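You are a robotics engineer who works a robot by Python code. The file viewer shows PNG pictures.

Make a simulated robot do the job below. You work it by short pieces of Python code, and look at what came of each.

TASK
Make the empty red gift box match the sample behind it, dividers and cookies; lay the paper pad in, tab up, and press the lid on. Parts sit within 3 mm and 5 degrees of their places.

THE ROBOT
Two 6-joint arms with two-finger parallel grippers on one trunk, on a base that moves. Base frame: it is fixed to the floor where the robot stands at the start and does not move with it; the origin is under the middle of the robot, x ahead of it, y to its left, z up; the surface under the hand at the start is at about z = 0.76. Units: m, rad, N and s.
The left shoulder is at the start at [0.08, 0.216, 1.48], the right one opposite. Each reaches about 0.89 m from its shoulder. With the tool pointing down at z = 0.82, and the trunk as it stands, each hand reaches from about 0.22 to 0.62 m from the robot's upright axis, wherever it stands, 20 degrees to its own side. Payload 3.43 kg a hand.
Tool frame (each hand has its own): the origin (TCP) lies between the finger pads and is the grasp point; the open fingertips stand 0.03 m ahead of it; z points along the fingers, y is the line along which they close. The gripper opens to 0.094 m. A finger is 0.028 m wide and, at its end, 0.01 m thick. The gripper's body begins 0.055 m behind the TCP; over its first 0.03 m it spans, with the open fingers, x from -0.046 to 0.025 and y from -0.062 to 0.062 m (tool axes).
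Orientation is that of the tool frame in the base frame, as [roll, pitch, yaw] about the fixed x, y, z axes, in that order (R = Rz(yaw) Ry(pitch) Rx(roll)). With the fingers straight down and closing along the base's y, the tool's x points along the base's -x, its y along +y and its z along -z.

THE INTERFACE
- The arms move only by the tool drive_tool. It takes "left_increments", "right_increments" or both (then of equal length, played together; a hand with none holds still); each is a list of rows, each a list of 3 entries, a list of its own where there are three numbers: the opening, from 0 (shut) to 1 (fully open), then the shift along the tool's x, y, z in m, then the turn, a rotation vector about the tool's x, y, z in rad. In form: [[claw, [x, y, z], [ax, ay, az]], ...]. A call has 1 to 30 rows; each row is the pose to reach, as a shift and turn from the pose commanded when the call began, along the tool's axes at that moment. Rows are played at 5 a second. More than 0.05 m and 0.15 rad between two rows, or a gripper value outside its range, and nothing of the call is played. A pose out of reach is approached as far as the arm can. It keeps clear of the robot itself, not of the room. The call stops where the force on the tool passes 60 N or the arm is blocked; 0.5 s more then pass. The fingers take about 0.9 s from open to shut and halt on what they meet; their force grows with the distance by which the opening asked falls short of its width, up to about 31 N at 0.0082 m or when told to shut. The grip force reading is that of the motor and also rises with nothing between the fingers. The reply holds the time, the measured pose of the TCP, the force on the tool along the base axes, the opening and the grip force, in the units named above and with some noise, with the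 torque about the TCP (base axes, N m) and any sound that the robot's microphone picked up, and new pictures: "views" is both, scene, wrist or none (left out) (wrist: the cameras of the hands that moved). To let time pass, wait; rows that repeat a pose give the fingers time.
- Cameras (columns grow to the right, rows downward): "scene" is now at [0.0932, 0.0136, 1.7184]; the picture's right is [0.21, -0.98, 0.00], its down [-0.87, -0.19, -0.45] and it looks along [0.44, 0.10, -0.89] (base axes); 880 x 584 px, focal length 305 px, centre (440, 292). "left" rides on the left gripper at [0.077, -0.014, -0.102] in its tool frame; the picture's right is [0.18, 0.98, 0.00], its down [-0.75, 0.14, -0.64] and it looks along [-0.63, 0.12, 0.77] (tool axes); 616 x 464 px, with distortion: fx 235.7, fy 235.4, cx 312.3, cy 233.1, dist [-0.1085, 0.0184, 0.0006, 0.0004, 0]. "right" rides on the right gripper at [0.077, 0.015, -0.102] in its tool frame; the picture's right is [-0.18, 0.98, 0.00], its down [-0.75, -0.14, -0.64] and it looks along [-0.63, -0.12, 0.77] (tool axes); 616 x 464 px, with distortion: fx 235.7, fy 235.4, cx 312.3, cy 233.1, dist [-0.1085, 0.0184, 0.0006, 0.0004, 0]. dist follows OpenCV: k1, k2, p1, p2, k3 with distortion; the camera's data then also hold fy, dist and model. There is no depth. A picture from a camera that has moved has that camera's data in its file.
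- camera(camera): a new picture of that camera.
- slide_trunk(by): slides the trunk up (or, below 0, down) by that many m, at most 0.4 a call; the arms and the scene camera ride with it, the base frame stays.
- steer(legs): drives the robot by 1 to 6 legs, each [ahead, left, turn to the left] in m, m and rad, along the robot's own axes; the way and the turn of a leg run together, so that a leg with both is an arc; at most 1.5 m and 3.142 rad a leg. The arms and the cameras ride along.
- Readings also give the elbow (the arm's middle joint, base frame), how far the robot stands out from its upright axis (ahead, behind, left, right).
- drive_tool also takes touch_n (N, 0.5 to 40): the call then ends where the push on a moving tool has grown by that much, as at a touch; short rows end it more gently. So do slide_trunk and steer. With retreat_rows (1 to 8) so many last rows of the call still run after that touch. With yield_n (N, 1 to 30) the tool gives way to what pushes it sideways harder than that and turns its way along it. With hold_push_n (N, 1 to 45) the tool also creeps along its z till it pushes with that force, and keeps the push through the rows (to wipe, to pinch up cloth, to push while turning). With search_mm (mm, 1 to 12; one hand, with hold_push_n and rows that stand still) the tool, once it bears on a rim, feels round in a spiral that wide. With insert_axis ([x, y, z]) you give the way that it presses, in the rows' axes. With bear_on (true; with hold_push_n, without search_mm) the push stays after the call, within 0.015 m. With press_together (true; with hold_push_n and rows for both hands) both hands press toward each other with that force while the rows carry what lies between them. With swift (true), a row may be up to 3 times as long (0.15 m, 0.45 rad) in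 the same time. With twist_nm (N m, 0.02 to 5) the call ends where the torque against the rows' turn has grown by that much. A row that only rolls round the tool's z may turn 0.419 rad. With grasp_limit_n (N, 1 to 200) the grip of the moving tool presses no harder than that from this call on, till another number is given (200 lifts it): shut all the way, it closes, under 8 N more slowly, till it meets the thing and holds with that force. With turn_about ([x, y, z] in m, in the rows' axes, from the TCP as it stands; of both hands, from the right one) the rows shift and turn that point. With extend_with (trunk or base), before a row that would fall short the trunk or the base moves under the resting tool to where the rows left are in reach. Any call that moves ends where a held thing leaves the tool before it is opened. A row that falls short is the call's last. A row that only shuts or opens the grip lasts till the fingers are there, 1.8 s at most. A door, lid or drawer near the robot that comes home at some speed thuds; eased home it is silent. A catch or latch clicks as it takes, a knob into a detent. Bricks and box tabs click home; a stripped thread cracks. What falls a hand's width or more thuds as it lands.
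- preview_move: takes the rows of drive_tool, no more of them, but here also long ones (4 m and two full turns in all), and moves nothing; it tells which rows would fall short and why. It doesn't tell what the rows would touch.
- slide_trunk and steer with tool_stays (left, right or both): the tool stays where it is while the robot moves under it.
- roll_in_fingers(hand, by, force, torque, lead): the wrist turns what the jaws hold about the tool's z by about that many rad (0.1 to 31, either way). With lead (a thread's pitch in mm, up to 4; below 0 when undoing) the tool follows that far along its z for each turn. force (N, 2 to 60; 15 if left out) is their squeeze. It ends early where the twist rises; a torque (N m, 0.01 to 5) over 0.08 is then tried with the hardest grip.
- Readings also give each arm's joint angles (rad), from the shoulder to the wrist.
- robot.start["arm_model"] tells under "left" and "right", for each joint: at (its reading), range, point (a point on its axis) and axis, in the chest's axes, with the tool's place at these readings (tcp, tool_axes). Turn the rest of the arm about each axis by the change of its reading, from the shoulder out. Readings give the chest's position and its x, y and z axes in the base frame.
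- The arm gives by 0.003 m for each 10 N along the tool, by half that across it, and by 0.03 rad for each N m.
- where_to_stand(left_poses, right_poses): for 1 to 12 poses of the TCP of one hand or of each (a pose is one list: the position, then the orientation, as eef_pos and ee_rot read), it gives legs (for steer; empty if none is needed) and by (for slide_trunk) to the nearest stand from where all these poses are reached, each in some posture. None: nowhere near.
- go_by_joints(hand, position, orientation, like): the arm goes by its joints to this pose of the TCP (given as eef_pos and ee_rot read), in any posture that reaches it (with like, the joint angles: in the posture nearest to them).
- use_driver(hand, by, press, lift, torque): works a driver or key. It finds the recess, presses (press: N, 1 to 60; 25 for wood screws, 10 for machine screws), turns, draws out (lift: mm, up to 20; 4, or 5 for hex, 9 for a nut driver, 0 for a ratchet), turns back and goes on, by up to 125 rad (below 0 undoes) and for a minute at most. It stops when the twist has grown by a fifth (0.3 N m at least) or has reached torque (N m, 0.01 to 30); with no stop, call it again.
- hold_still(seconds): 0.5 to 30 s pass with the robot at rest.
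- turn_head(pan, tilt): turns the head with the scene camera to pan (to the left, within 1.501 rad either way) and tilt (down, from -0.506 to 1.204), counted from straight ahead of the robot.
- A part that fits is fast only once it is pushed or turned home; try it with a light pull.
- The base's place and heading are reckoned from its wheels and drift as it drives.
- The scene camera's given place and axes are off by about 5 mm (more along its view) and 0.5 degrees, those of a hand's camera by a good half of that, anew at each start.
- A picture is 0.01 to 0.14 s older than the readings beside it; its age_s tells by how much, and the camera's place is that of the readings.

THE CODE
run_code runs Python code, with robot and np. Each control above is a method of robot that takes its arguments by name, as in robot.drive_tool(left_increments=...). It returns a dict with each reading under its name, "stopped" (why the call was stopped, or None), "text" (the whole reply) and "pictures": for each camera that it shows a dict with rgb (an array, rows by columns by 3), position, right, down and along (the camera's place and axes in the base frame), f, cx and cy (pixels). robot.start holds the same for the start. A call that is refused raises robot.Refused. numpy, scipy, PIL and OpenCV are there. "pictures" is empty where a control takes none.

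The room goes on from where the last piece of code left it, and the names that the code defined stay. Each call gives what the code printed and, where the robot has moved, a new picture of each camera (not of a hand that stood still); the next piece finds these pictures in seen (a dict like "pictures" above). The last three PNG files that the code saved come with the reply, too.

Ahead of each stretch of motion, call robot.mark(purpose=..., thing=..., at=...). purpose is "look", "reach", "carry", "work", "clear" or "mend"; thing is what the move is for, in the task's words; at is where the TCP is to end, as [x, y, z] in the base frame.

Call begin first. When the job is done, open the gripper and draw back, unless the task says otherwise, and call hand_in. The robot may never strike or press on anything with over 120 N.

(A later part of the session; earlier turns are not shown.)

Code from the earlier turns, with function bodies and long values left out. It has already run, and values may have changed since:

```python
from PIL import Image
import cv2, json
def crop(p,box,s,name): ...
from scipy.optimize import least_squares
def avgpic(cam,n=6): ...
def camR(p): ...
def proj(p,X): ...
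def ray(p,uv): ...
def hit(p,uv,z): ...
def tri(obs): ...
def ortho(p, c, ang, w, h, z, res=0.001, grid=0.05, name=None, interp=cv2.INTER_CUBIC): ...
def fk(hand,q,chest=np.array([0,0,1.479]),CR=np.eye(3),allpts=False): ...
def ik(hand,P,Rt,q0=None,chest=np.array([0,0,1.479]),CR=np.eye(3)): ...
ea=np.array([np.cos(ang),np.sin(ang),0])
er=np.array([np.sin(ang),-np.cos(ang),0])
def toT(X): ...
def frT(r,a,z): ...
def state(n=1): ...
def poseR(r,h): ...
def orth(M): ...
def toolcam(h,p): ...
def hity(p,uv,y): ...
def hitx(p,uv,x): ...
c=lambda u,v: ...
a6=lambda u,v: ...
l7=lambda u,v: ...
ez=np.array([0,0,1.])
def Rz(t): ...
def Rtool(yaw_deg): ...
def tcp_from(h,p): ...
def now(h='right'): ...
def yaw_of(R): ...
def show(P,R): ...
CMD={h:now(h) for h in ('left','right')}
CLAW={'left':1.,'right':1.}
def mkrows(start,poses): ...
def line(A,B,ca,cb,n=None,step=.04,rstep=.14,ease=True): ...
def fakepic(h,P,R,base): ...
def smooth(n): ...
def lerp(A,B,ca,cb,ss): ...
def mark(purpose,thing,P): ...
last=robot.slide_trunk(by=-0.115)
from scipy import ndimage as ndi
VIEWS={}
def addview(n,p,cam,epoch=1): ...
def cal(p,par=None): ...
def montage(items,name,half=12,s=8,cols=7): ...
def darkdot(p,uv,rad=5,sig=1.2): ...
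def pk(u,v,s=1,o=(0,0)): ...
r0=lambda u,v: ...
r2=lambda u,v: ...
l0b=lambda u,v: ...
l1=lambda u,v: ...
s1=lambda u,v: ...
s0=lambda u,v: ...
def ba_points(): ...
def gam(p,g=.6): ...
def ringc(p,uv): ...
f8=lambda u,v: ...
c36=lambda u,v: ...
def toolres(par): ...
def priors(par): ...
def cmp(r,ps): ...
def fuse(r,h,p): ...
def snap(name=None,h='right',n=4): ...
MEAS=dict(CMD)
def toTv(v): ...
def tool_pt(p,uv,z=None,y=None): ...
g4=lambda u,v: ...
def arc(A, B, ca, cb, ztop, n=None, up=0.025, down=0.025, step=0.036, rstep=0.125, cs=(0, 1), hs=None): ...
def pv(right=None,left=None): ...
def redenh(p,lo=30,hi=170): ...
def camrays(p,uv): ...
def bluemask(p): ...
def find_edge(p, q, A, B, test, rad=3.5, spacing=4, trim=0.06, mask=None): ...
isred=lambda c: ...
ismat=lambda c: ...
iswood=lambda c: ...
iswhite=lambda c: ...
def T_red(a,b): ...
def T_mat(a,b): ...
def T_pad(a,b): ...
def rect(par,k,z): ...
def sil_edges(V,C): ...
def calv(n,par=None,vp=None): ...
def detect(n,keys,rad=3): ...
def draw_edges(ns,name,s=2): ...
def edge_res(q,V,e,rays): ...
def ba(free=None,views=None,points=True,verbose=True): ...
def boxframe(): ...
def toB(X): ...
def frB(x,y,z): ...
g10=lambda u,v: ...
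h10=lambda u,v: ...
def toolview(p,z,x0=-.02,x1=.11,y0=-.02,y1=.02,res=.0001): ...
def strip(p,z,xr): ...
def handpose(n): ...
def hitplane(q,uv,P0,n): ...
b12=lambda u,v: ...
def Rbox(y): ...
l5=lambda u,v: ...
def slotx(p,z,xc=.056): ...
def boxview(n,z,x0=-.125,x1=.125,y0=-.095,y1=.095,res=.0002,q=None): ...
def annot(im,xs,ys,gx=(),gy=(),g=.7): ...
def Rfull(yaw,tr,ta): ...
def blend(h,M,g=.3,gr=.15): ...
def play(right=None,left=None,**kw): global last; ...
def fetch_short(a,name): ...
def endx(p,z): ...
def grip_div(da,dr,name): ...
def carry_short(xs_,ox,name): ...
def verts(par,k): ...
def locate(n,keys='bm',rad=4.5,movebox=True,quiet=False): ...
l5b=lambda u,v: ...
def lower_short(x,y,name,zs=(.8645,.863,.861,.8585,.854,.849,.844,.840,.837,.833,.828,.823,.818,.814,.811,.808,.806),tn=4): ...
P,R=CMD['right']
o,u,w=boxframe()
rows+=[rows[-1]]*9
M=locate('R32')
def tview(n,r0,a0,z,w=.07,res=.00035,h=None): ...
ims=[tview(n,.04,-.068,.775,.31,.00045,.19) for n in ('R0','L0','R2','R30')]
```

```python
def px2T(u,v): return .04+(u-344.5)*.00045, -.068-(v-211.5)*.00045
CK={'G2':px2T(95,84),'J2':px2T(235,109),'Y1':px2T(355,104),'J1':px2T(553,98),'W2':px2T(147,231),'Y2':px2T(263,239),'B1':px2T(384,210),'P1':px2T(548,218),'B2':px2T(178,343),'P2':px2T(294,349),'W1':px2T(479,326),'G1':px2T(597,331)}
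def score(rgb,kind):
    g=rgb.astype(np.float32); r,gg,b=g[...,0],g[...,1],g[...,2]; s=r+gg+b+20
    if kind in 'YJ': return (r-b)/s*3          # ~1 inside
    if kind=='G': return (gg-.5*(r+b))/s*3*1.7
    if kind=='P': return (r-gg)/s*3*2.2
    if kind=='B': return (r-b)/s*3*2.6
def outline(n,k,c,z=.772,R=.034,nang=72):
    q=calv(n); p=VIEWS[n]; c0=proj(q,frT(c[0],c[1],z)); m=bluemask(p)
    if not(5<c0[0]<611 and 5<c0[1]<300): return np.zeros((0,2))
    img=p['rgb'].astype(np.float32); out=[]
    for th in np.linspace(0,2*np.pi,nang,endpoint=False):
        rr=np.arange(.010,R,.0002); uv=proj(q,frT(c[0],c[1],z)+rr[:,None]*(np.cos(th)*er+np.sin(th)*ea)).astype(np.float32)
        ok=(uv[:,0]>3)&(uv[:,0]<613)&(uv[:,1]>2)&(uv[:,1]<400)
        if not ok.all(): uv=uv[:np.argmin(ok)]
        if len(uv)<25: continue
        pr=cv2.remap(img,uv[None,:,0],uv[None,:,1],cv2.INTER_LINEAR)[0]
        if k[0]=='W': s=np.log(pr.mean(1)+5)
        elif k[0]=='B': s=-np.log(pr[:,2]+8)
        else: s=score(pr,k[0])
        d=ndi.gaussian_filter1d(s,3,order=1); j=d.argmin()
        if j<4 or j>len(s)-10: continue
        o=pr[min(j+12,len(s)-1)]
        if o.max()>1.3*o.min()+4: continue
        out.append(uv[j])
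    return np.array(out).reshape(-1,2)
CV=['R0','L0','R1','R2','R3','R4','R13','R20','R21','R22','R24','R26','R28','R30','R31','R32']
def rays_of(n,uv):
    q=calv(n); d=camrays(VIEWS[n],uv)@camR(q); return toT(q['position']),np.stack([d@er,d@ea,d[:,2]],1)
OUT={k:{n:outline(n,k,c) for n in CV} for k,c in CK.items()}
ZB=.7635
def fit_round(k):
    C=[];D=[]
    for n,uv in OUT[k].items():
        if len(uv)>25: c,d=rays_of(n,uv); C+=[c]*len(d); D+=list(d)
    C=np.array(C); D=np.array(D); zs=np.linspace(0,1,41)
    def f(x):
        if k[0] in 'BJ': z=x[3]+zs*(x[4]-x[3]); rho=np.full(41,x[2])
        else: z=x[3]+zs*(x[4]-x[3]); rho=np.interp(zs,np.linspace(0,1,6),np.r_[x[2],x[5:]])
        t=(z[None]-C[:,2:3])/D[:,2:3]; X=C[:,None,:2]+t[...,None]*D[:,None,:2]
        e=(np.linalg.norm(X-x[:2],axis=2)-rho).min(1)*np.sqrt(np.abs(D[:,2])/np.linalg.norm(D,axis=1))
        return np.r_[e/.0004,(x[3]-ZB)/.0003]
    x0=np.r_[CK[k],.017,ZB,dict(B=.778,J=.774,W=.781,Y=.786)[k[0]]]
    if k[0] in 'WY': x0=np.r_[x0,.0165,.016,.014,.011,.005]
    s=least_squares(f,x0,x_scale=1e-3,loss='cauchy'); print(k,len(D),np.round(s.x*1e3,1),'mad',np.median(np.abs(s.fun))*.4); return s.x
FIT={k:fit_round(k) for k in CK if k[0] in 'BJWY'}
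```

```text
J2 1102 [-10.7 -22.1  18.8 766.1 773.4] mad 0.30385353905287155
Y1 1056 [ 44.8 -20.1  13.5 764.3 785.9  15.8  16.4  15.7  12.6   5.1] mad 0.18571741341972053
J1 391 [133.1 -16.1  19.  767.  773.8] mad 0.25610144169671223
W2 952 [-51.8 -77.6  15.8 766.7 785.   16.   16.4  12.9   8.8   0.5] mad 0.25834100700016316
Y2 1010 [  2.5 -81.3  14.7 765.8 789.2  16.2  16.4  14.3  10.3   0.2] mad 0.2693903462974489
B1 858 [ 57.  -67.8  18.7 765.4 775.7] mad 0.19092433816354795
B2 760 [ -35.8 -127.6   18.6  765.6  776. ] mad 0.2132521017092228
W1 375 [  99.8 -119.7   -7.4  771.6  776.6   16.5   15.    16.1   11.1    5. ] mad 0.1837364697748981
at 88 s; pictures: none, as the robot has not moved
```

```python
def shape_pts(k,x):
    if k[0]=='P':
        t=np.linspace(-1,1,30); a,b=x[3],x[4]
        pts=np.r_[np.c_[t*a,0*t-b],np.c_[0*t+a,t*b],np.c_[-t*a,0*t+b],np.c_[0*t-a,-t*b]]
    else:
        t=np.linspace(0,2*np.pi,120,endpoint=False); r=x[3]+x[4]*np.cos(6*t); pts=np.c_[r*np.cos(t),r*np.sin(t)]
    c,s=np.cos(x[2]),np.sin(x[2]); return pts@np.array([[c,s],[-s,c]])+x[:2]
def sdf(k,x,X):
    c,s=np.cos(x[2]),np.sin(x[2]); d=X-x[:2]; u=c*d[...,0]+s*d[...,1]; w=-s*d[...,0]+c*d[...,1]
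    if k[0]=='P': return np.maximum(np.abs(u)-x[3],np.abs(w)-x[4])
    return (np.hypot(u,w)-x[3]-x[4]*np.cos(6*np.arctan2(w,u)))*.85
def fit_prism(k):
    C=[];D=[]
    for n,uv in OUT[k].items():
        if len(uv)>25: c,d=rays_of(n,uv); C+=[c]*len(d); D+=list(d)
    C=np.array(C); D=np.array(D); zs=np.linspace(0,1,21)
    def f(x):
        z=x[5]+zs*(x[6]-x[5]); t=(z[None]-C[:,2:3])/D[:,2:3]; X=C[:,None,:2]+t[...,None]*D[:,None,:2]
        return np.r_[sdf(k,x,X).min(1)/.0004,(x[5]-.765)/.0003]
    best=None
    for th in ([0,.25] if k[0]=='P' else np.radians([0,15,30,45])):
        s=least_squares(f,np.r_[CK[k],th,(.0175,.0145) if k[0]=='P' else (.0155,.002),.765,.777],x_scale=[1e-3,1e-3,.05,1e-3,1e-3,1e-3,1e-3],loss='cauchy')
        if best is None or s.cost<best.cost: best=s
    x=best.x; print(k,len(D),np.round(x[:2]*1e3,1),'ang %.1f'%np.degrees(x[2]),np.round(x[3:]*1e3,1),'mad',np.median(np.abs(best.fun))*.4); return x
for k in ('P1','P2','G1','G2'): FIT[k]=fit_prism(k)
# sample pose from its rim corners
sp={'FR':{'L1':l1(247,599),'R6':pk(172,262,2.3),'S1':s1(612,520)},'BR':{'L1':l1(233,1107),'S1':s1(678,212)},'FL':{'R1':pk(556,163),'R0':r0(979,1000),'S1':s1(211,455)},'BL':{'R1':pk(556,291),'R0':r0(892,1256),'S1':s1(262,149)}}
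SPC={}
for k,d in sp.items(): X,e=tri([(calv(n),uv) for n,uv in d.items()]); SPC[k]=X; print(k,toT(X),e)
su=(SPC['FR']+SPC['BR']-SPC['FL']-SPC['BL']); su/=np.linalg.norm(su); sw=(SPC['BR']+SPC['BL']-SPC['FR']-SPC['FL']); sw-=su*(sw@su); sw/=np.linalg.norm(sw); sn=np.cross(su,sw); sc0=np.mean(list(SPC.values()),0)
print('tilt',np.degrees(np.arccos(sn[2])),toT(sc0))
def sview(n,depth,res=.00035):
    q=calv(n); xs=np.arange(-.12,.12,res); ys=np.arange(.09,-.09,-res); X=sc0-sn*depth+xs[None,:,None]*su+ys[:,None,None]*sw
    uv=proj(q,X).astype(np.float32); return annot(cv2.remap(VIEWS[n]['rgb'],uv[...,0],uv[...,1],cv2.INTER_CUBIC),xs,ys,(-.084,-.028,.028,.084),(-.056,0,.056))
ims=[sview(n,.036) for n in ('L1','R1','R6','S3')]
Image.fromarray(np.vstack([np.hstack(ims[:2]),np.hstack(ims[2:])])).save('a.png')
```

```text
P1 273 [132.2 -71.2] ang 0.7 [ 17.1  13.9 764.5 782.1] mad 0.36607783252977194
P2 527 [  18.9 -130.1] ang 16.9 [ 17.5  13.3 764.8 781.1] mad 0.38716692023843446
G1 155 [ 153.3 -122.3] ang 15.6 [ 16.6   1.8 766.8 776.4] mad 0.22514046404844867
G2 1114 [-72.4 -10.7] ang 12.0 [ 16.   -1.4 765.5 776.2] mad 0.46444657235297887
FR [-0.1566  0.1296  0.8234] [array([0.7, 0.9]), array([-1.5,  1.8]), array([0.2, 0.8])]
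BR [-0.1545  0.275   0.915 ] [array([0.1, 0.2]), array([0. , 0.1])]
FL [-0.3819  0.1284  0.825 ] [array([-0.9,  0.1]), array([ 0.7, -0.3]), array([ 0. , -0.3])]
BL [-0.3821  0.2729  0.9154] [array([-0. , -0.6]), array([0.1, 0.1]), array([ 0.1, -0.2])]
tilt 32.143934546328055 [-0.2688  0.2015  0.8697]
at 88 s; pictures: a.png
```

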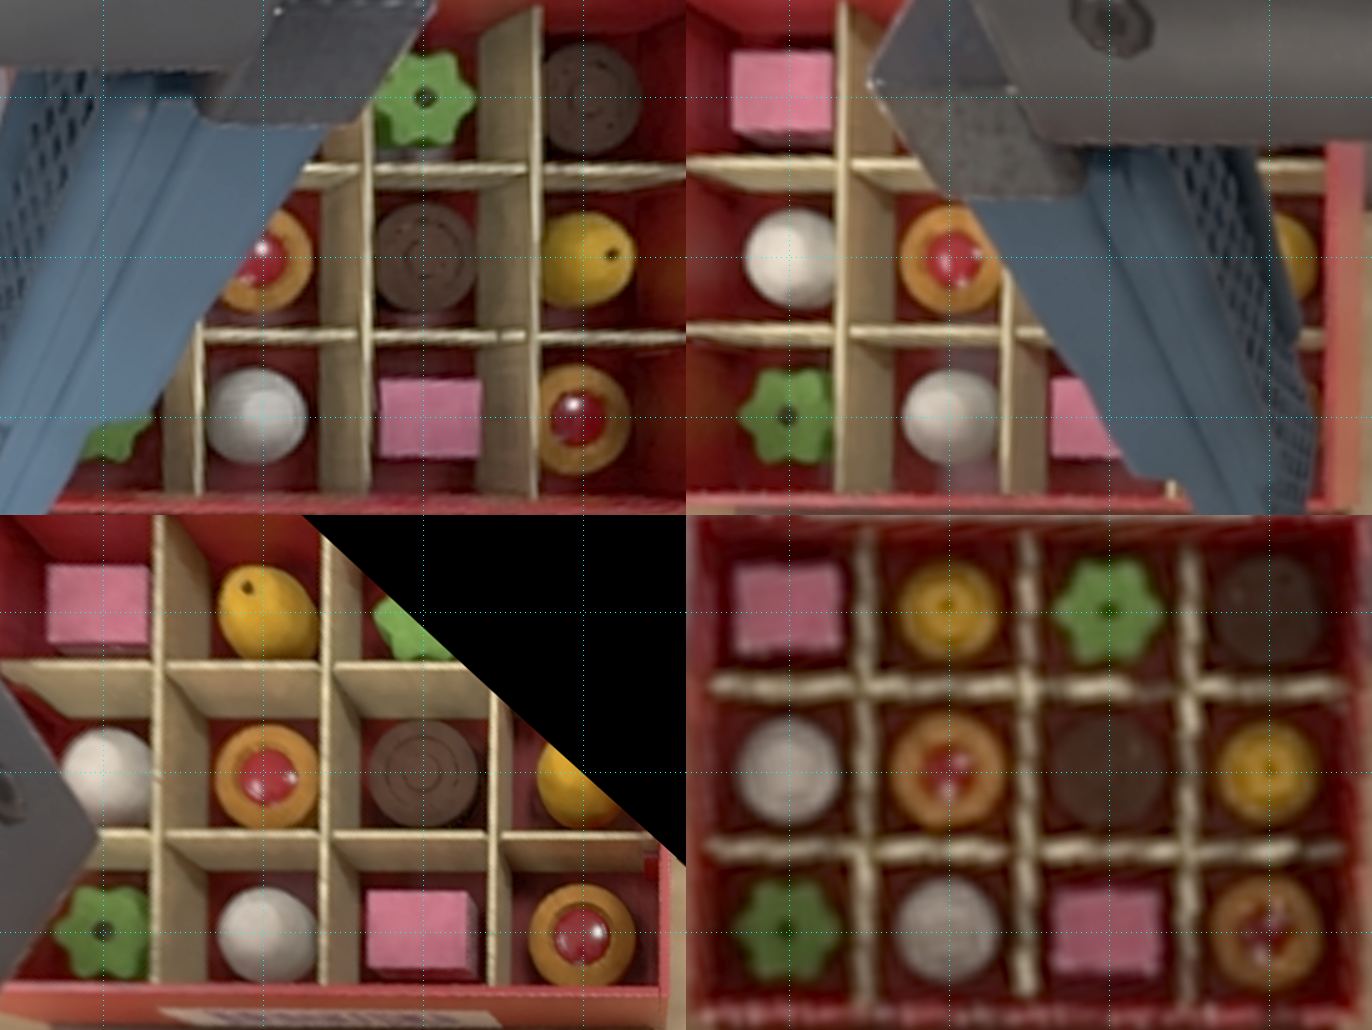

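```python
def star_angle(n,c,z,view=None):
    im=tview(n,c[0],c[1],z,.05,.0002) if view is None else view
    s=score(im,'G'); g=im[...,1].astype(np.float32); top=np.median(g[s>.6]); m=((s>.45)&(g>.8*top)).astype(np.uint8)
    m=ndi.binary_fill_holes(ndi.binary_opening(m,iterations=2)); lab,_=ndi.label(m); m=lab==lab[m.shape[0]//2,m.shape[1]//2]
    yy,xx=np.nonzero(m); cx,cy=xx.mean(),yy.mean(); zc=(xx-cx)-1j*(yy-cy)
    return np.degrees(np.angle((zc**6/np.abs(zc)**3).sum()))/6%60,((cx-m.shape[1]/2+.5)*.0002,-(cy-m.shape[0]/2+.5)*.0002),im,m
tiles=[]
for k,ns,c in (('G1',['R0'],(.1537,-.1221)),('G2',['R1','R2','R30','R32','L0'],(-.0719,-.0103))):
    for n in ns:
        a_,d,im,m=star_angle(n,c,.7758); print(k,n,round(a_,1),np.round(np.array(d)*1e3,1)); im=im.copy(); im[m^ndi.binary_erosion(m)]=(255,0,255); tiles.append(im)
Image.fromarray(np.hstack(tiles)).save('a.png')
for nm,obs in {'FL':{'R32':pk(77,52),'R30':pk(133,54),'R2':r2(1017,424),'R0':r0(944,322)},'BL':{'R32':pk(209,270),'R30':pk(226,235),'R1':pk(325,93),'R2':r2(779,458)},'BR':{'R1':pk(121,141),'R0':r0(81,584),'L0':pk(106,364,3.2)}}.items():
    X,e=tri([(calv(n),uv) for n,uv in obs.items()]); print(nm,toT(X),e)
```

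```text
G1 R0 14.9 [-0.2 -0.8]
G2 R1 41.8 [ 0.3 -0.6]
G2 R2 41.8 [ 0.8 -0.9]
G2 R30 41.5 [-0.3 -1.2]
G2 R32 41.5 [-0.4 -1.4]
G2 L0 45.8 [-0.4 -2.2]
FL [-0.106  -0.1544  0.7642] [array([-5.7, -1.1]), array([ 1.6, -0.9]), array([-1.1,  0.5]), array([-0.4, -0.5])]
BL [-0.1051  0.0191  0.7672] [array([-0.8, -0.4]), array([-0.6, -0.4]), array([-0.6, -2.4]), array([-2.3,  1.3])]
BR [0.1839 0.0187 0.767 ] [array([-0. ,  0.1]), array([0.1, 0.4]), array([ 0. , -0.4])]
at 88 s; pictures: a.png
```

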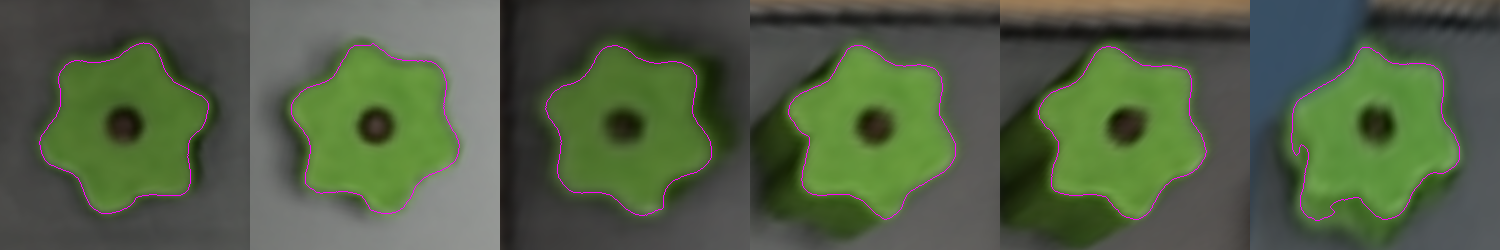

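```python
POS={k:FIT[k][:2].copy() for k in FIT}; POS['G1']=np.array([.1536,-.1224]); POS['G2']=np.array([-.0719,-.0108]); POS['W1']=np.array([.0998,-.1197])
RAD=dict(J=.0187,B=.0186,W=.0163,Y=.0163,G=.018)
ANG=dict(P1=.7,P2=16.9,G1=15.,G2=41.7)
def dist_to(k,X):
    if k[0]=='P':
        t=np.radians(ANG[k]); d=X-POS[k]; u=np.abs(d@[np.cos(t),np.sin(t)])-.0175; w=np.abs(d@[-np.sin(t),np.cos(t)])-.014
        return np.hypot(np.maximum(u,0),np.maximum(w,0))+np.minimum(np.maximum(u,w),0)
    return np.linalg.norm(X-POS[k],axis=1)-RAD[k[0]]
def axes2(psi): t=np.radians(psi); return np.array([np.sin(t),-np.cos(t)]),np.array([-np.cos(t),-np.sin(t)])   # tool x, tool y in (r,a)
def clear(k,psi,ox,half,rem):
    ex,ey=axes2(psi); c=POS[k]-ox*ex
    X=np.array([c+ex*x+ey*s*y for x in np.linspace(-.014,.014,9) for y in (half,half+.006,half+.012) for s in (1,-1)])
    return min([dist_to(j,X).min() for j in rem if j!=k]+[1])
ORDER=['J2','B1','Y1','W2','G2','G1','B2','J1','Y2','W1','P2','P1']
for i,k in enumerate(ORDER):
    half=(.014 if k[0]=='P' else RAD[k[0]])+.006
    print(k,np.round(POS[k],4),{p:int(1e3*clear(k,p,0,half,ORDER[i:])) for p in range(-60,121,15)})
```

```text
J2 [-0.0107 -0.0221] {-60: 5, -45: 7, -30: 2, -15: 0, 0: 2, 15: 1, 30: 0, 45: 7, 60: 11, 75: 5, 90: 6, 105: 7, 120: 5}
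B1 [ 0.057  -0.0678] {-60: -5, -45: -3, -30: 5, -15: 1, 0: 1, 15: 3, 30: 1, 45: 2, 60: 4, 75: -4, 90: -5, 105: -3, 120: -5}
Y1 [ 0.0448 -0.0201] {-60: 37, -45: 38, -30: 33, -15: 32, 0: 31, 15: 24, 30: 21, 45: 22, 60: 23, 75: 21, 90: 22, 105: 28, 120: 37}
W2 [-0.0518 -0.0776] {-60: -1, -45: -2, -30: 1, -15: 2, 0: 3, 15: 1, 30: 3, 45: 10, 60: 6, 75: -1, 90: -2, 105: 0, 120: -1}
G2 [-0.0719 -0.0108] {-60: 47, -45: 50, -30: 48, -15: 48, 0: 51, 15: 59, 30: 67, 45: 74, 60: 69, 75: 60, 90: 53, 105: 48, 120: 47}
G1 [ 0.1536 -0.1224] {-60: 0, -45: 1, -30: 0, -15: 0, 0: 1, 15: 0, 30: 1, 45: 9, 60: 7, 75: 0, 90: 1, 105: 1, 120: 0}
B2 [-0.0358 -0.1276] {-60: 12, -45: 4, -30: -1, -15: -3, 0: -1, 15: -2, 30: -1, 45: 6, 60: 6, 75: 4, 90: 9, 105: 18, 120: 12}
J1 [ 0.1331 -0.0161] {-60: 2, -45: 5, -30: 13, -15: 21, 0: 27, 15: 21, 30: 12, 45: 5, 60: 2, 75: 1, 90: 4, 105: 2, 120: 2}
Y2 [ 0.0025 -0.0813] {-60: 0, -45: 0, -30: 2, -15: 7, 0: 16, 15: 22, 30: 18, 45: 11, 60: 3, 75: 0, 90: 0, 105: 2, 120: 0}
W1 [ 0.0998 -0.1197] {-60: 16, -45: 22, -30: 29, -15: 26, 0: 20, 15: 12, 30: 5, 45: 0, 60: 2, 75: 2, 90: 1, 105: 9, 120: 16}
P2 [ 0.0189 -0.1301] {-60: 92, -45: 85, -30: 78, -15: 72, 0: 70, 15: 72, 30: 73, 45: 71, 60: 71, 75: 76, 90: 82, 105: 90, 120: 92}
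P1 [ 0.1322 -0.0712] {-60: 1000, -45: 1000, -30: 1000, -15: 1000, 0: 1000, 15: 1000, 30: 1000, 45: 1000, 60: 1000, 75: 1000, 90: 1000, 105: 1000, 120: 1000}
at 88 s; pictures: none, as the robot has not moved
```

```python
CELLS={'mJ':('J',-.028,0,[(p,0) for p in range(-45,106,15)]),'mB':('B',.028,0,[(p,0) for p in range(-45,106,15)]),
'bY':('Y',-.028,.056,[(p,0) for p in (-10,0,10)]),'fW':('W',-.028,-.056,[(p,0) for p in (-10,0,10)]),
'lW':('W',-.084,0,[(p,0) for p in (80,90)]),'rY':('Y',.084,0,[(p,0) for p in (80,90)]),
'bB':('B',.084,.056,[(-45,-.009)]),'fJ':('J',.084,-.056,[(45,.009)]),'fG':('G',-.084,-.056,[(-45,.0075)]),'bG':('G',.028,.056,[(30,-.003),(-30,-.003)]),
'bP':('P',-.084,.056,[(90,0)]),'fP':('P',.028,-.056,[(90,0)])}
from functools import lru_cache
@lru_cache(None)
def clr1(k,psi,ox,j): return clear(k,psi,ox,(.014 if k[0]=='P' else RAD[k[0]])+.006,[j])
def picks(k,cell):
    if k[0]=='P': return [ANG[k]+90]
    if k[0]=='G': return [a for a in ANG[k]+(15 if cell=='fG' else 30)+np.arange(-120,121,60) if -70<a<110]
    return list(range(-60,106,15))
beam=[(0.,0.,(),frozenset(POS),frozenset(CELLS))]
for step in range(12):
    nb={}
    for cost,psi,seq,rem,cells in beam:
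        for k in rem:
            for c_ in cells:
                if CELLS[c_][0]!=k[0] or (step==0 and c_ not in('mJ','mB','bY','fW')): continue
                for pp,ox in CELLS[c_][3]:
                    for p0 in picks(k,c_):
                        cl=min([clr1(k,p0,ox,j) for j in rem if j!=k]+[1])
                        if cl<.006: continue
                        cc=cost+((p0-psi)/45)**2+((pp-p0)/45)**2+(max(0,.012-cl)/.006)**2
                        key=(rem-{k},cells-{c_},pp)
                        if key not in nb or nb[key][0]>cc: nb[key]=(cc,pp,seq+((k,c_,round(float(p0),1),pp,ox,round(cl*1e3)),),rem-{k},cells-{c_})
    beam=sorted(nb.values(),key=lambda t:t[0])[:500]
PLAN=beam[0][2]; print(beam[0][0])
for s_ in PLAN: print(s_)
```

```text
4.554715003291515
('J1', 'mJ', 15.0, 30, 0, 21)
('W2', 'lW', 45.0, 80, 0, 11)
('J2', 'fJ', 60.0, 45, 0.009, 18)
('G1', 'bG', 45.0, 30, -0.003, 13)
('Y1', 'bY', 15.0, 10, 0, 23)
('G2', 'fG', -3.3, -45, 0.0075, 57)
('B2', 'bB', -45.0, -45, -0.009, 12)
('B1', 'mB', -45.0, -30, 0, 14)
('W1', 'fW', -15.0, 10, 0, 26)
('Y2', 'rY', 45.0, 80, 0, 12)
('P1', 'fP', 90.7, 90, 0, 86)
('P2', 'bP', 106.9, 90, 0, 1000)
at 88 s; pictures: none, as the robot has not moved
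```

```python
WID=dict(J=.0374,B=.0372,W=.0326,Y=.0326,G=.036,P=.028)
TIPZ=dict(J=.768,B=.770,W=.7685,Y=.7685,G=.7695,P=.7715)
ZT=.858
def pick_pose(k,psi,ox):
    ex,ey=axes2(psi); c=POS[k]-ox*ex; return frT(c[0],c[1],TIPZ[k[0]]+.03),Rtool(psi)
k,cell,p0,pp,ox,_=PLAN[0]
G=pick_pose(k,p0,ox); A=(G[0]+ez*.016,G[1]); cl=(WID[k[0]]+.012)/.094
P,R=CMD['right']
rows=[(P,R,.13),(P+ez*.004,R,.13)]+arc((P+ez*.004,R),A,.13,cl,ZT,up=.03,down=.012,cs=(.2,.7))
assert pv(rows)
mark('reach','jam cookie',G[0]); play(rows)
v=snap('C1a'); crop(gam(v,.8),(150,60,470,300),3.5,'a.png')
```

```text
right T=[ 0.1321 -0.0148  0.8124] yaw=15.05 tilt(r,a)=-0.13,-0.01 err(mm) [-1.1  1.3 -1.6] open 0.0497 grip 0.0 F [ 0.1 -0.4 -0.3] Tq [-0.01 -0.03 -0.02] t 93.2
at 93 s; pictures: scene, right, a.png
```

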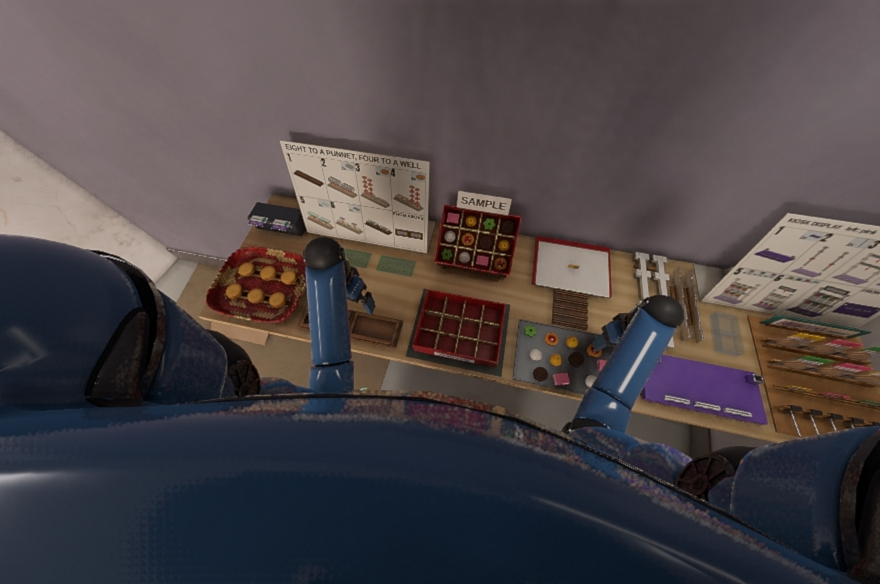

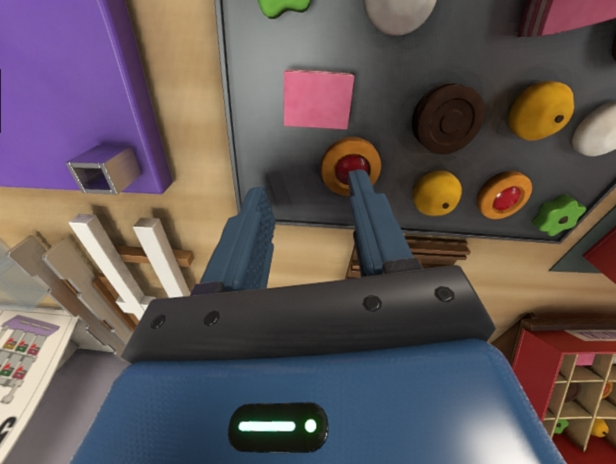

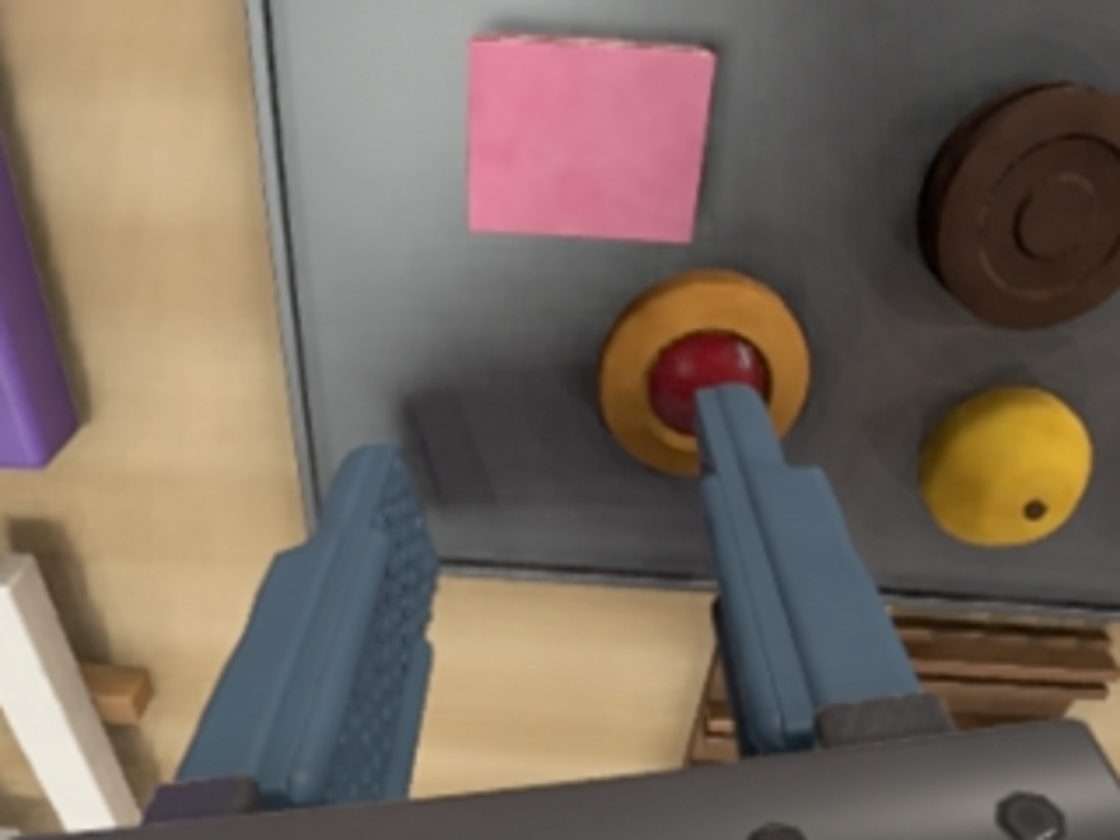

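```python
q=calv('C1a'); im=v['rgb'].copy()
for k_,c_ in POS.items():
    uv=proj(q,frT(c_[0],c_[1],.775)); cv2.circle(im,(int(uv[0]),int(uv[1])),3,(0,255,255),-1); cv2.putText(im,k_,(int(uv[0]),int(uv[1])),0,.4,(0,255,255))
crop(im,(0,0,616,330),2,'a.png')
print(toT(hit(q,(351,167),.774)),toT(hit(q,(318,100),.781)),toT(hit(q,(445.5,205),.7866)))
print(last['text'])
Sn=addview('SC1',avgpic('scene',4),'scene'); crop(gam(Sn,.7),(500,280,680,420),6,'b.png')
```

```text
[ 0.1072 -0.0338  0.774 ] [ 0.1314 -0.0712  0.781 ] [ 0.0439 -0.0197  0.7866]
time: 93.2
left_eef_pos: [0.7513, 0.5446, 0.8835]
left_ee_rot: [-3.139, 0.004, 2.561]
left_wrist_force: [0.3, -1.5, 0.7]
left_ft_torque: [0.0, -0.01, -0.01]
left_opening: 0.0937
left_gripper_force: 0.0
left_joint angles: [0.309, -0.084, 0.0, 2.053, 0.005, -1.965, -0.511]
left_elbow: [0.4424, 0.5653, 0.9991]
right_eef_pos: [0.5374, -0.1165, 0.8112]
right_ee_rot: [3.14, -0.001, 3.027]
right_wrist_force: [-0.4, 0.0, -0.3]
right_ft_torque: [-0.02, 0.02, -0.02]
right_opening: 0.0497
right_gripper_force: 0.0
right_joint angles: [0.459, 0.072, 0.0, 1.655, 0.002, -1.728, -0.721]
right_elbow: [0.322, 0.1197, 1.0086]
right joints allow a turn about the tool's z of: [3.665, -2.269]
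trunk travel left (down, up): [-0.696, 0.144]
robot x, y, heading: [0.2852, 0.3952, -0.371]
stands out: [0.474, 0.38, 0.374, 0.437]
chest position: [0.2848, 0.3941, 1.3641]
chest axes: [[0.9304, -0.3666, -0.0001], [0.3666, 0.9304, 0.0], [0.0001, -0.0001, 1.0]]
head pan, tilt: [0.213, 1.107]
at 93 s; pictures: a.png, b.png
```

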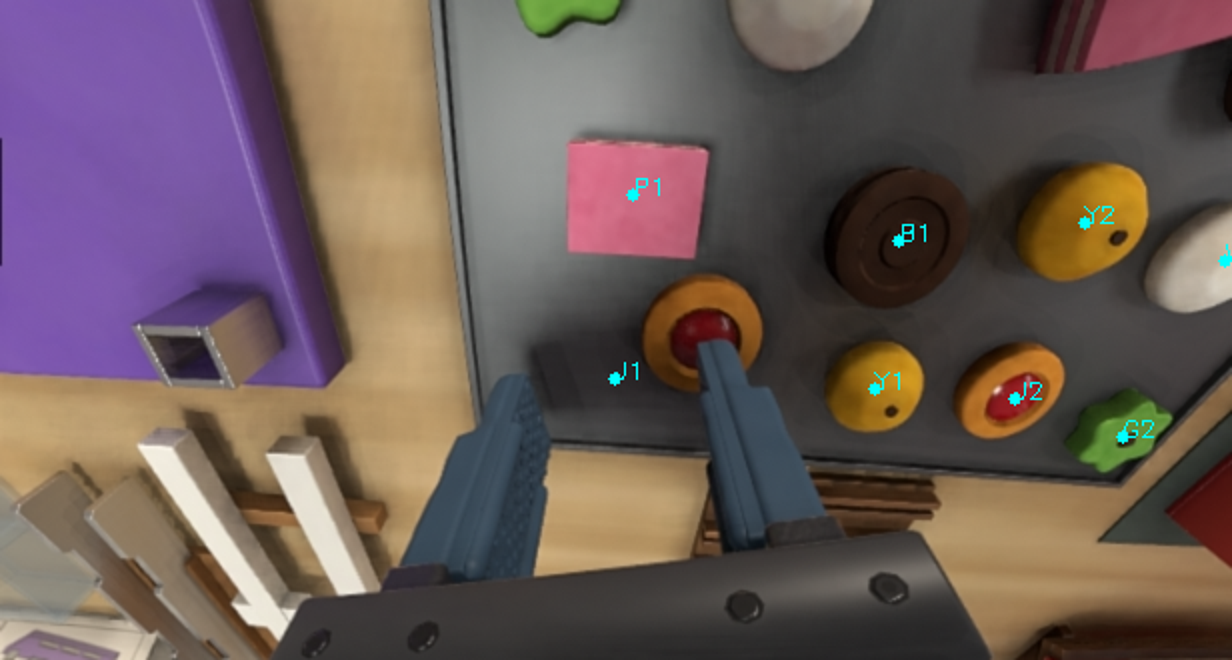

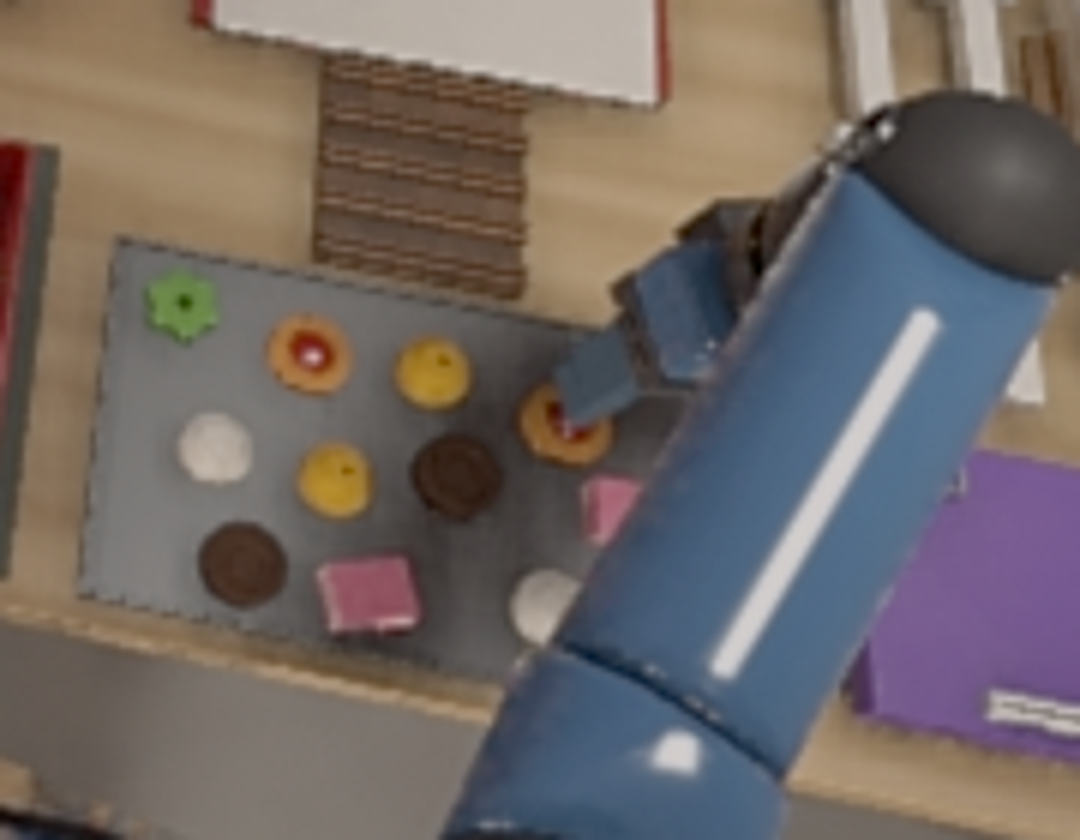

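```python
print(np.array([np.r_[toT(r[0]),yaw_of(r[1]),r[2]*.094] for r in rows]))
PROF={'J':([.7645,.7735],[.0187,.0187]),'B':([.7645,.776],[.0186,.0186]),'W':([.7645,.767,.7735,.777,.780,.7825],[.0150,.016,.0163,.0135,.009,.002]),'Y':([.7645,.768,.7735,.777,.7815,.786],[.0145,.016,.0164,.0157,.0126,.005])}
def fit_one(n,k,c,draw=None,dz=0.):
    c=np.array(c,float); th=np.radians(ANG.get(k,0))
    for it in range(2):
        uv=outline(n,k,c,R=.030); m=bluemask(VIEWS[n]); uv=np.array([p for p in uv if not m[int(p[1]),int(p[0])]]).reshape(-1,2)
        if len(uv)<12: print('few points',len(uv)); return None
        C,D=rays_of(n,uv)
        if k[0] in PROF: z=np.linspace(PROF[k[0]][0][0],PROF[k[0]][0][-1],31); rho=np.interp(z,*PROF[k[0]])
        else: z=np.linspace(.7645,.781 if k[0]=='P' else .7758,21)
        t=(z[None]+dz-C[2])/D[:,2:3]; X=C[:2]+t[...,None]*D[:,None,:2]
        if k[0] in PROF: f=lambda x:np.r_[(np.linalg.norm(X-x[:2],axis=2)-rho).min(1)/.0004,x[2]]
        else: f=lambda x:sdf(k,np.r_[x,(.0174,.0137) if k[0]=='P' else (.0161,.0017)],X).min(1)/.0004
        s=least_squares(f,np.r_[c,th],x_scale=[1e-3,1e-3,.05],loss='soft_l1'); s=least_squares(f,s.x,x_scale=[1e-3,1e-3,.05],loss='cauchy'); c=s.x[:2]; th=s.x[2]
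    if draw:
        c0=proj(calv(n),frT(c[0],c[1],.772)).astype(int); x0,y0=max(c0[0]-60,0),max(c0[1]-50,0)
        im=cv2.resize(gam(VIEWS[n],.8)['rgb'][y0:y0+100,x0:x0+120],None,fx=5,fy=5,interpolation=cv2.INTER_CUBIC)
        for p,e in zip(uv,s.fun): pp_=(p-[x0,y0]+.5)*5; cv2.circle(im,(int(pp_[0]),int(pp_[1])),2,(0,255,255) if abs(e)<2 else (255,0,0),-1)
        Image.fromarray(im).save(draw)
    return c,np.degrees(th),len(uv),float(np.median(np.abs(s.fun))*.4)
print(fit_one('C1a','J1',(.107,-.034),'a.png'))
for k_ in ('P1','B1','Y1','Y2','J2','G2'): print(k_,POS[k_],fit_one('C1a',k_,POS[k_]))
```

```text
[[-0.2148 -0.047   0.8121 -0.5465  0.0122]
 [-0.2148 -0.047   0.8161 -0.5465  0.0122]
 [-0.2148 -0.047   0.8283 -0.5465  0.0122]
 [-0.2107 -0.0466  0.8545 -0.3629  0.0122]
 [-0.1812 -0.044   0.858   0.9575  0.0122]
 [-0.1508 -0.0413  0.858   2.3144  0.0154]
 [-0.1204 -0.0386  0.858   3.6714  0.0209]
 [-0.09   -0.0359  0.858   5.0283  0.0263]
 [-0.0597 -0.0332  0.858   6.3852  0.0318]
 [-0.0293 -0.0305  0.858   7.7421  0.0373]
 [ 0.0011 -0.0278  0.858   9.0991  0.0427]
 [ 0.0314 -0.0251  0.858  10.456   0.0482]
 [ 0.0618 -0.0224  0.858  11.8129  0.0494]
 [ 0.0922 -0.0197  0.858  13.1698  0.0494]
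 [ 0.1207 -0.0172  0.8496 14.4459  0.0494]
 [ 0.1331 -0.0161  0.8262 14.9998  0.0494]
 [ 0.1331 -0.0161  0.814  15.      0.0494]]
(array([ 0.1062, -0.0312]), np.float64(0.0), 60, 0.31395090186797303)
P1 [ 0.1322 -0.0712] (array([ 0.1316, -0.0696]), np.float64(2.009814465182547), 72, 0.3031183595641751)
B1 [ 0.057  -0.0678] (array([ 0.0562, -0.0672]), np.float64(0.0), 51, 0.12697845237552055)
Y1 [ 0.0448 -0.0201] (array([ 0.0436, -0.0195]), np.float64(0.0), 71, 0.19721220753902113)
Y2 [ 0.0025 -0.0813] (array([ 0.0016, -0.0802]), np.float64(0.0), 63, 0.2795928782594135)
J2 [-0.0107 -0.0221] (array([-0.0118, -0.0215]), np.float64(0.0), 72, 0.28815126814502395)
G2 [-0.0719 -0.0108] (array([-0.0733, -0.0099]), np.float64(40.206950184177934), 67, 0.23412512616830836)
at 93 s; pictures: a.png
```

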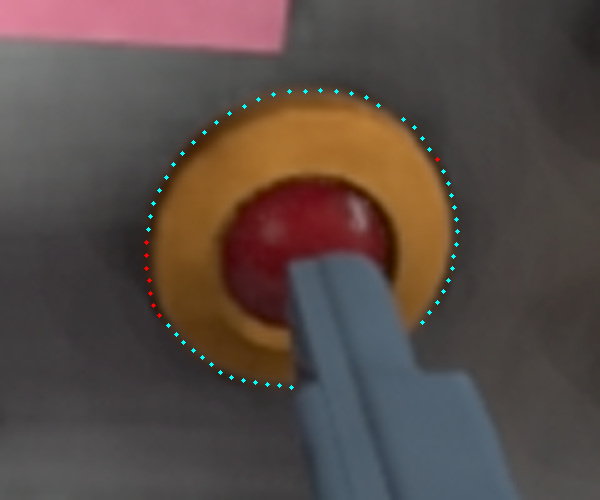

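```python
POS['J1']=np.array([.1072,-.0320]); clr1.cache_clear()
print({p:int(1e3*clear('J1',p,0,.0247,list(POS))) for p in range(-45,61,15)})
```

```text
{-45: -8, -30: -5, -15: 2, 0: 7, 15: 3, 30: 6, 45: 5, 60: 3}
at 93 s; pictures: none, as the robot has not moved
```

```python
G=pick_pose('J1',30,0); A=(G[0]+ez*.016,G[1])
mark('mend','jam cookie',G[0])
play(lerp(CMD['right'],A,cl,cl,[.3,.75,1]))
def survey(n,k,rem,draw=None):
    # offset of this view from the known places of the other cookies, and the target's place corrected by it
    q=calv(n); ds=[]
    for j in rem:
        if j==k or j[0] in 'P': continue
        uv=proj(q,frT(*POS[j],.772))
        if not(30<uv[0]<586 and 25<uv[1]<270): continue
        f=fit_one(n,j,POS[j])
        if f and f[2]>45 and f[3]<.45:
            d=f[0]-POS[j]
            if np.linalg.norm(d)>.004: print('  !! moved?',j,np.round(d*1e3,1))
            else: ds.append(d)
    off=np.median(ds,0)*len(ds)/(len(ds)+.7) if ds else np.zeros(2)
    f=fit_one(n,k,POS[k],draw)
    if f is None: return None
    p=VIEWS[n]; rel=p['R'].T@(frT(*f[0],.772)-p['P'])
    print(k,'view off',np.round(off*1e3,1),'n',len(ds),'| found - known',np.round((f[0]-off-POS[k])*1e3,1),'ang %.1f'%f[1],'pts',f[2],'mad %.2f'%f[3],'| in tool x,y',np.round(rel[:2]*1e3,1))
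    return f[0]-off,f[1],rel,f[2],f[3]
REM=list(POS)
v=snap('C1b'); sv=survey('C1b','J1',REM,'a.png')
```

```text
right T=[ 0.1061 -0.0319  0.8113] yaw=30.02 tilt(r,a)=-0.06,-0.03 err(mm) [-1.1  0.1 -2.7] open 0.0497 grip 0.1 F [ 0.3  0.4 -0.5] Tq [-0.04  0.01  0.  ] t 94.3
J1 view off [-0.7  0.8] n 5 | found - known [ 0.5 -0.3] ang 0.0 pts 71 mad 0.34 | in tool x,y [ 0.1 -1. ]
at 94 s; pictures: scene, right, a.png
```

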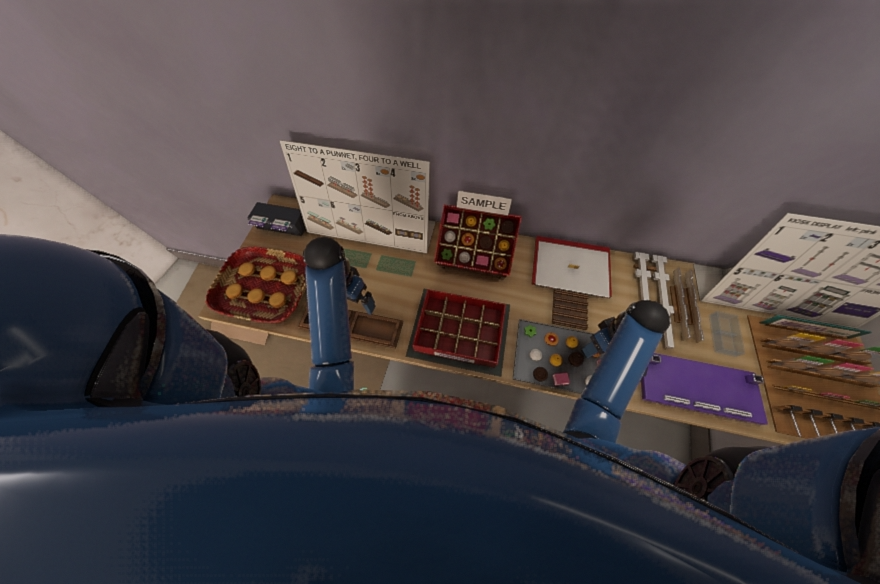

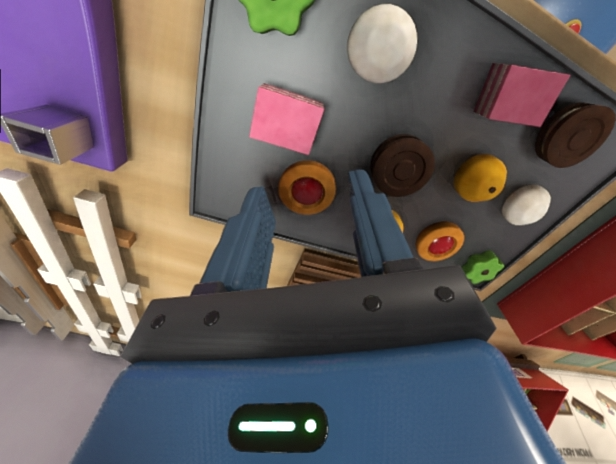

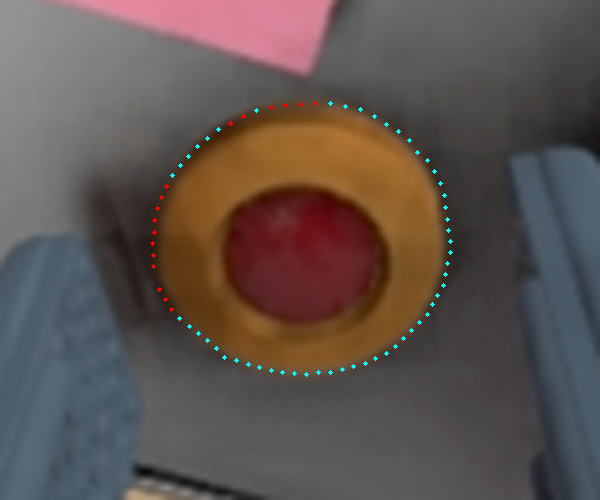

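```python
P,R=CMD['right']; CMD['right']=(P-ez*.0016,R)
def grasp(k,psi,ox,name,limit=6):
    G=pick_pose(k,psi,ox); cl=CLAW['right']; P,R=CMD['right']
    mark('reach',NAME[k[0]],G[0])
    play([((P+G[0])/2,G[1],cl),(G[0],G[1],cl),(G[0],G[1],0)],touch_n=5,grasp_limit_n=limit)
    v=snap(name); f=fit_one(name,k,POS[k],'a.png')
    rel=v['R'].T@(frT(*f[0],.772)-v['P']); print('in hand x,y',np.round(rel[:2]*1e3,1),'ang %.1f (rel. to closing axis %.1f)'%(f[1],f[1]-yaw_of(v['R'])),'pts',f[2],'mad %.2f'%f[3])
    return rel,f[1]-yaw_of(v['R'])
NAME=dict(J='jam cookie',B='chocolate cookie',W='white cookie',Y='yellow cookie',G='green star cookie',P='pink wafer')
POS['J1']=sv[0]
rel,arel=grasp('J1',30,0,'C1c')
```

```text
right T=[ 0.1069 -0.0321  0.7972] yaw=29.91 tilt(r,a)=-0.10,-0.04 err(mm) [-0.8  0.2 -0.8] open 0.0365 grip 6.2 F [0.4 0.4 0.2] Tq [-0.01  0.01  0.  ] t 96.7
in hand x,y [-0.7  0.4] ang 0.0 (rel. to closing axis -29.9) pts 49 mad 0.31
at 97 s; pictures: scene, right, a.png
```

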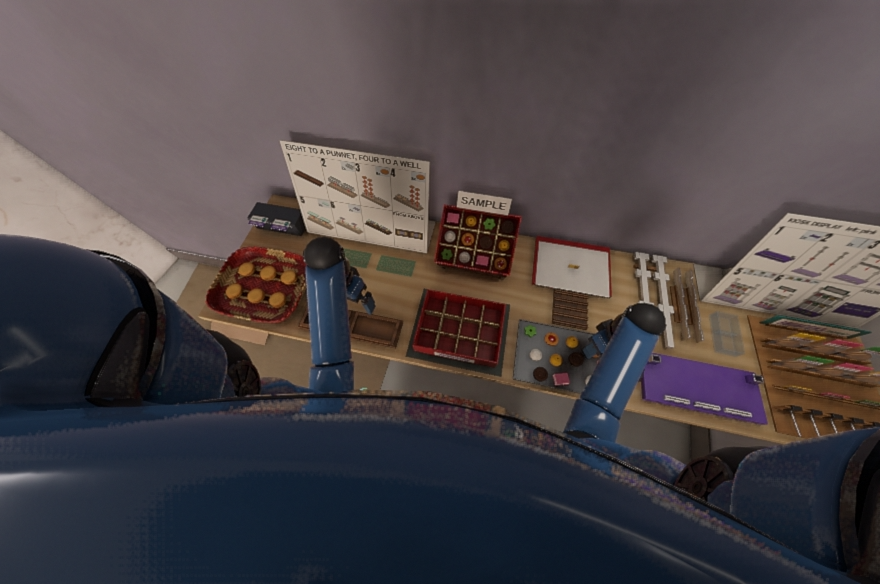

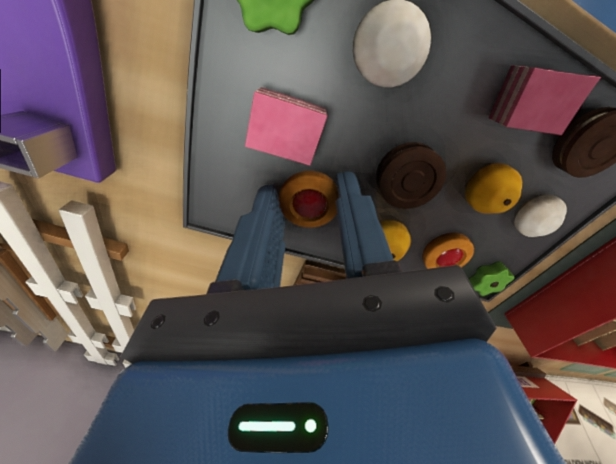

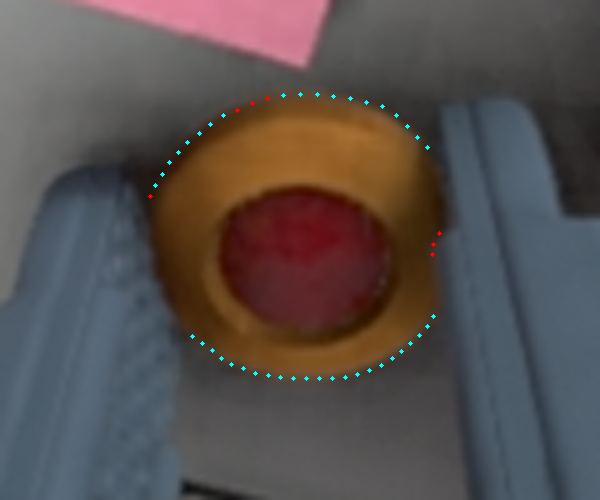

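```python
def place_pose(cell,psi,rel,z,shift=(0,0)):
    R=Rbox(psi); c=frB(CELLS[cell][1]+shift[0],CELLS[cell][2]+shift[1],z); return c-R@np.array([rel[0],rel[1],0]),R
def carry(k,cell,psi,rel,name,shift=(0,0),zh=.848):
    blend('right',MEAS['right'],.35)
    H=place_pose(cell,psi,rel,zh,shift)
    rows=arc(CMD['right'],H,0,0,.860,up=.03,down=.002)
    assert pv(rows)
    mark('carry',NAME[k[0]],place_pose(cell,psi,rel,.824,shift)[0]); play(rows)
    v=snap(name); M=locate(name,quiet=True); print('  cookie over',np.round((toB(M[0]+M[1]@np.array([rel[0],rel[1],.03]))[:2]-CELLS[cell][1:3])*1e3,1)); return M
def lower(k,cell,psi,rel,name,shift=(0,0),z=.824,hold=1):
    Q=place_pose(cell,psi,rel,z,shift); z0=CMD['right'][0][2]; n=int(np.ceil((z0-z)/.005))
    rows=[(Q[0]+ez*(z0-z)*(1-s),Q[1],0) for s in np.arange(1,n+1)/n]; rows+=[rows[-1]]*hold
    play(rows,touch_n=2.5)
    v=snap(name); M=locate(name,quiet=True); e=(toB(M[0]+M[1]@np.array([rel[0],rel[1],.03]))[:2]-CELLS[cell][1:3]); print('  cookie over',np.round(e*1e3,1)); return M,e
rel=np.array([rel[0],.0003,0])
M=carry('J1','mJ',30,rel,'C1d')
assert last['stopped'] is None and last['right_opening']>.03
blend('right',M,.25)
M,e=lower('J1','mJ',30,rel,'C1e')
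L_=snap('LC1','left',3); crop(gam(L_,.7),(0,60,200,300),4,'b.png'); crop(gam(VIEWS['C1e'],.7),(180,80,440,290),4,'a.png')
```

```text
right T=[-0.2972 -0.0473  0.8492] yaw=29.40 tilt(r,a)=0.10,-0.07 err(mm) [ 1.  -0.6  1.2] open 0.0363 grip 6.8 F [ 0.1 -1.   0. ] Tq [-0.01  0.02  0.  ] t 100.5
  box xyz [-0.0262 -0.0016  0.8487] yaw rel 29.91 | cmd [-0.0272 -0.0003  0.848 ] 30.01 T=[-0.2972 -0.048   0.8487] yaw=29.41 tilt(r,a)=0.07,-0.16
  cookie over [ 1.2 -1.2]
right T=[-0.2986 -0.048   0.8229] yaw=29.41 tilt(r,a)=0.14,-0.15 err(mm) [-0.3 -1.1 -1.1] open 0.0363 grip 6.8 F [ 0.3 -0.5  0.6] Tq [-0.01  0.01  0.01] t 101.9
  box xyz [-0.0276 -0.002   0.8232] yaw rel 29.84 | cmd [-0.0273 -0.0006  0.824 ] 29.94 T=[-0.2986 -0.0482  0.8232] yaw=29.40 tilt(r,a)=0.11,-0.19
  cookie over [-0.1 -1.6]
at 102 s; pictures: scene, right, b.png, a.png
```

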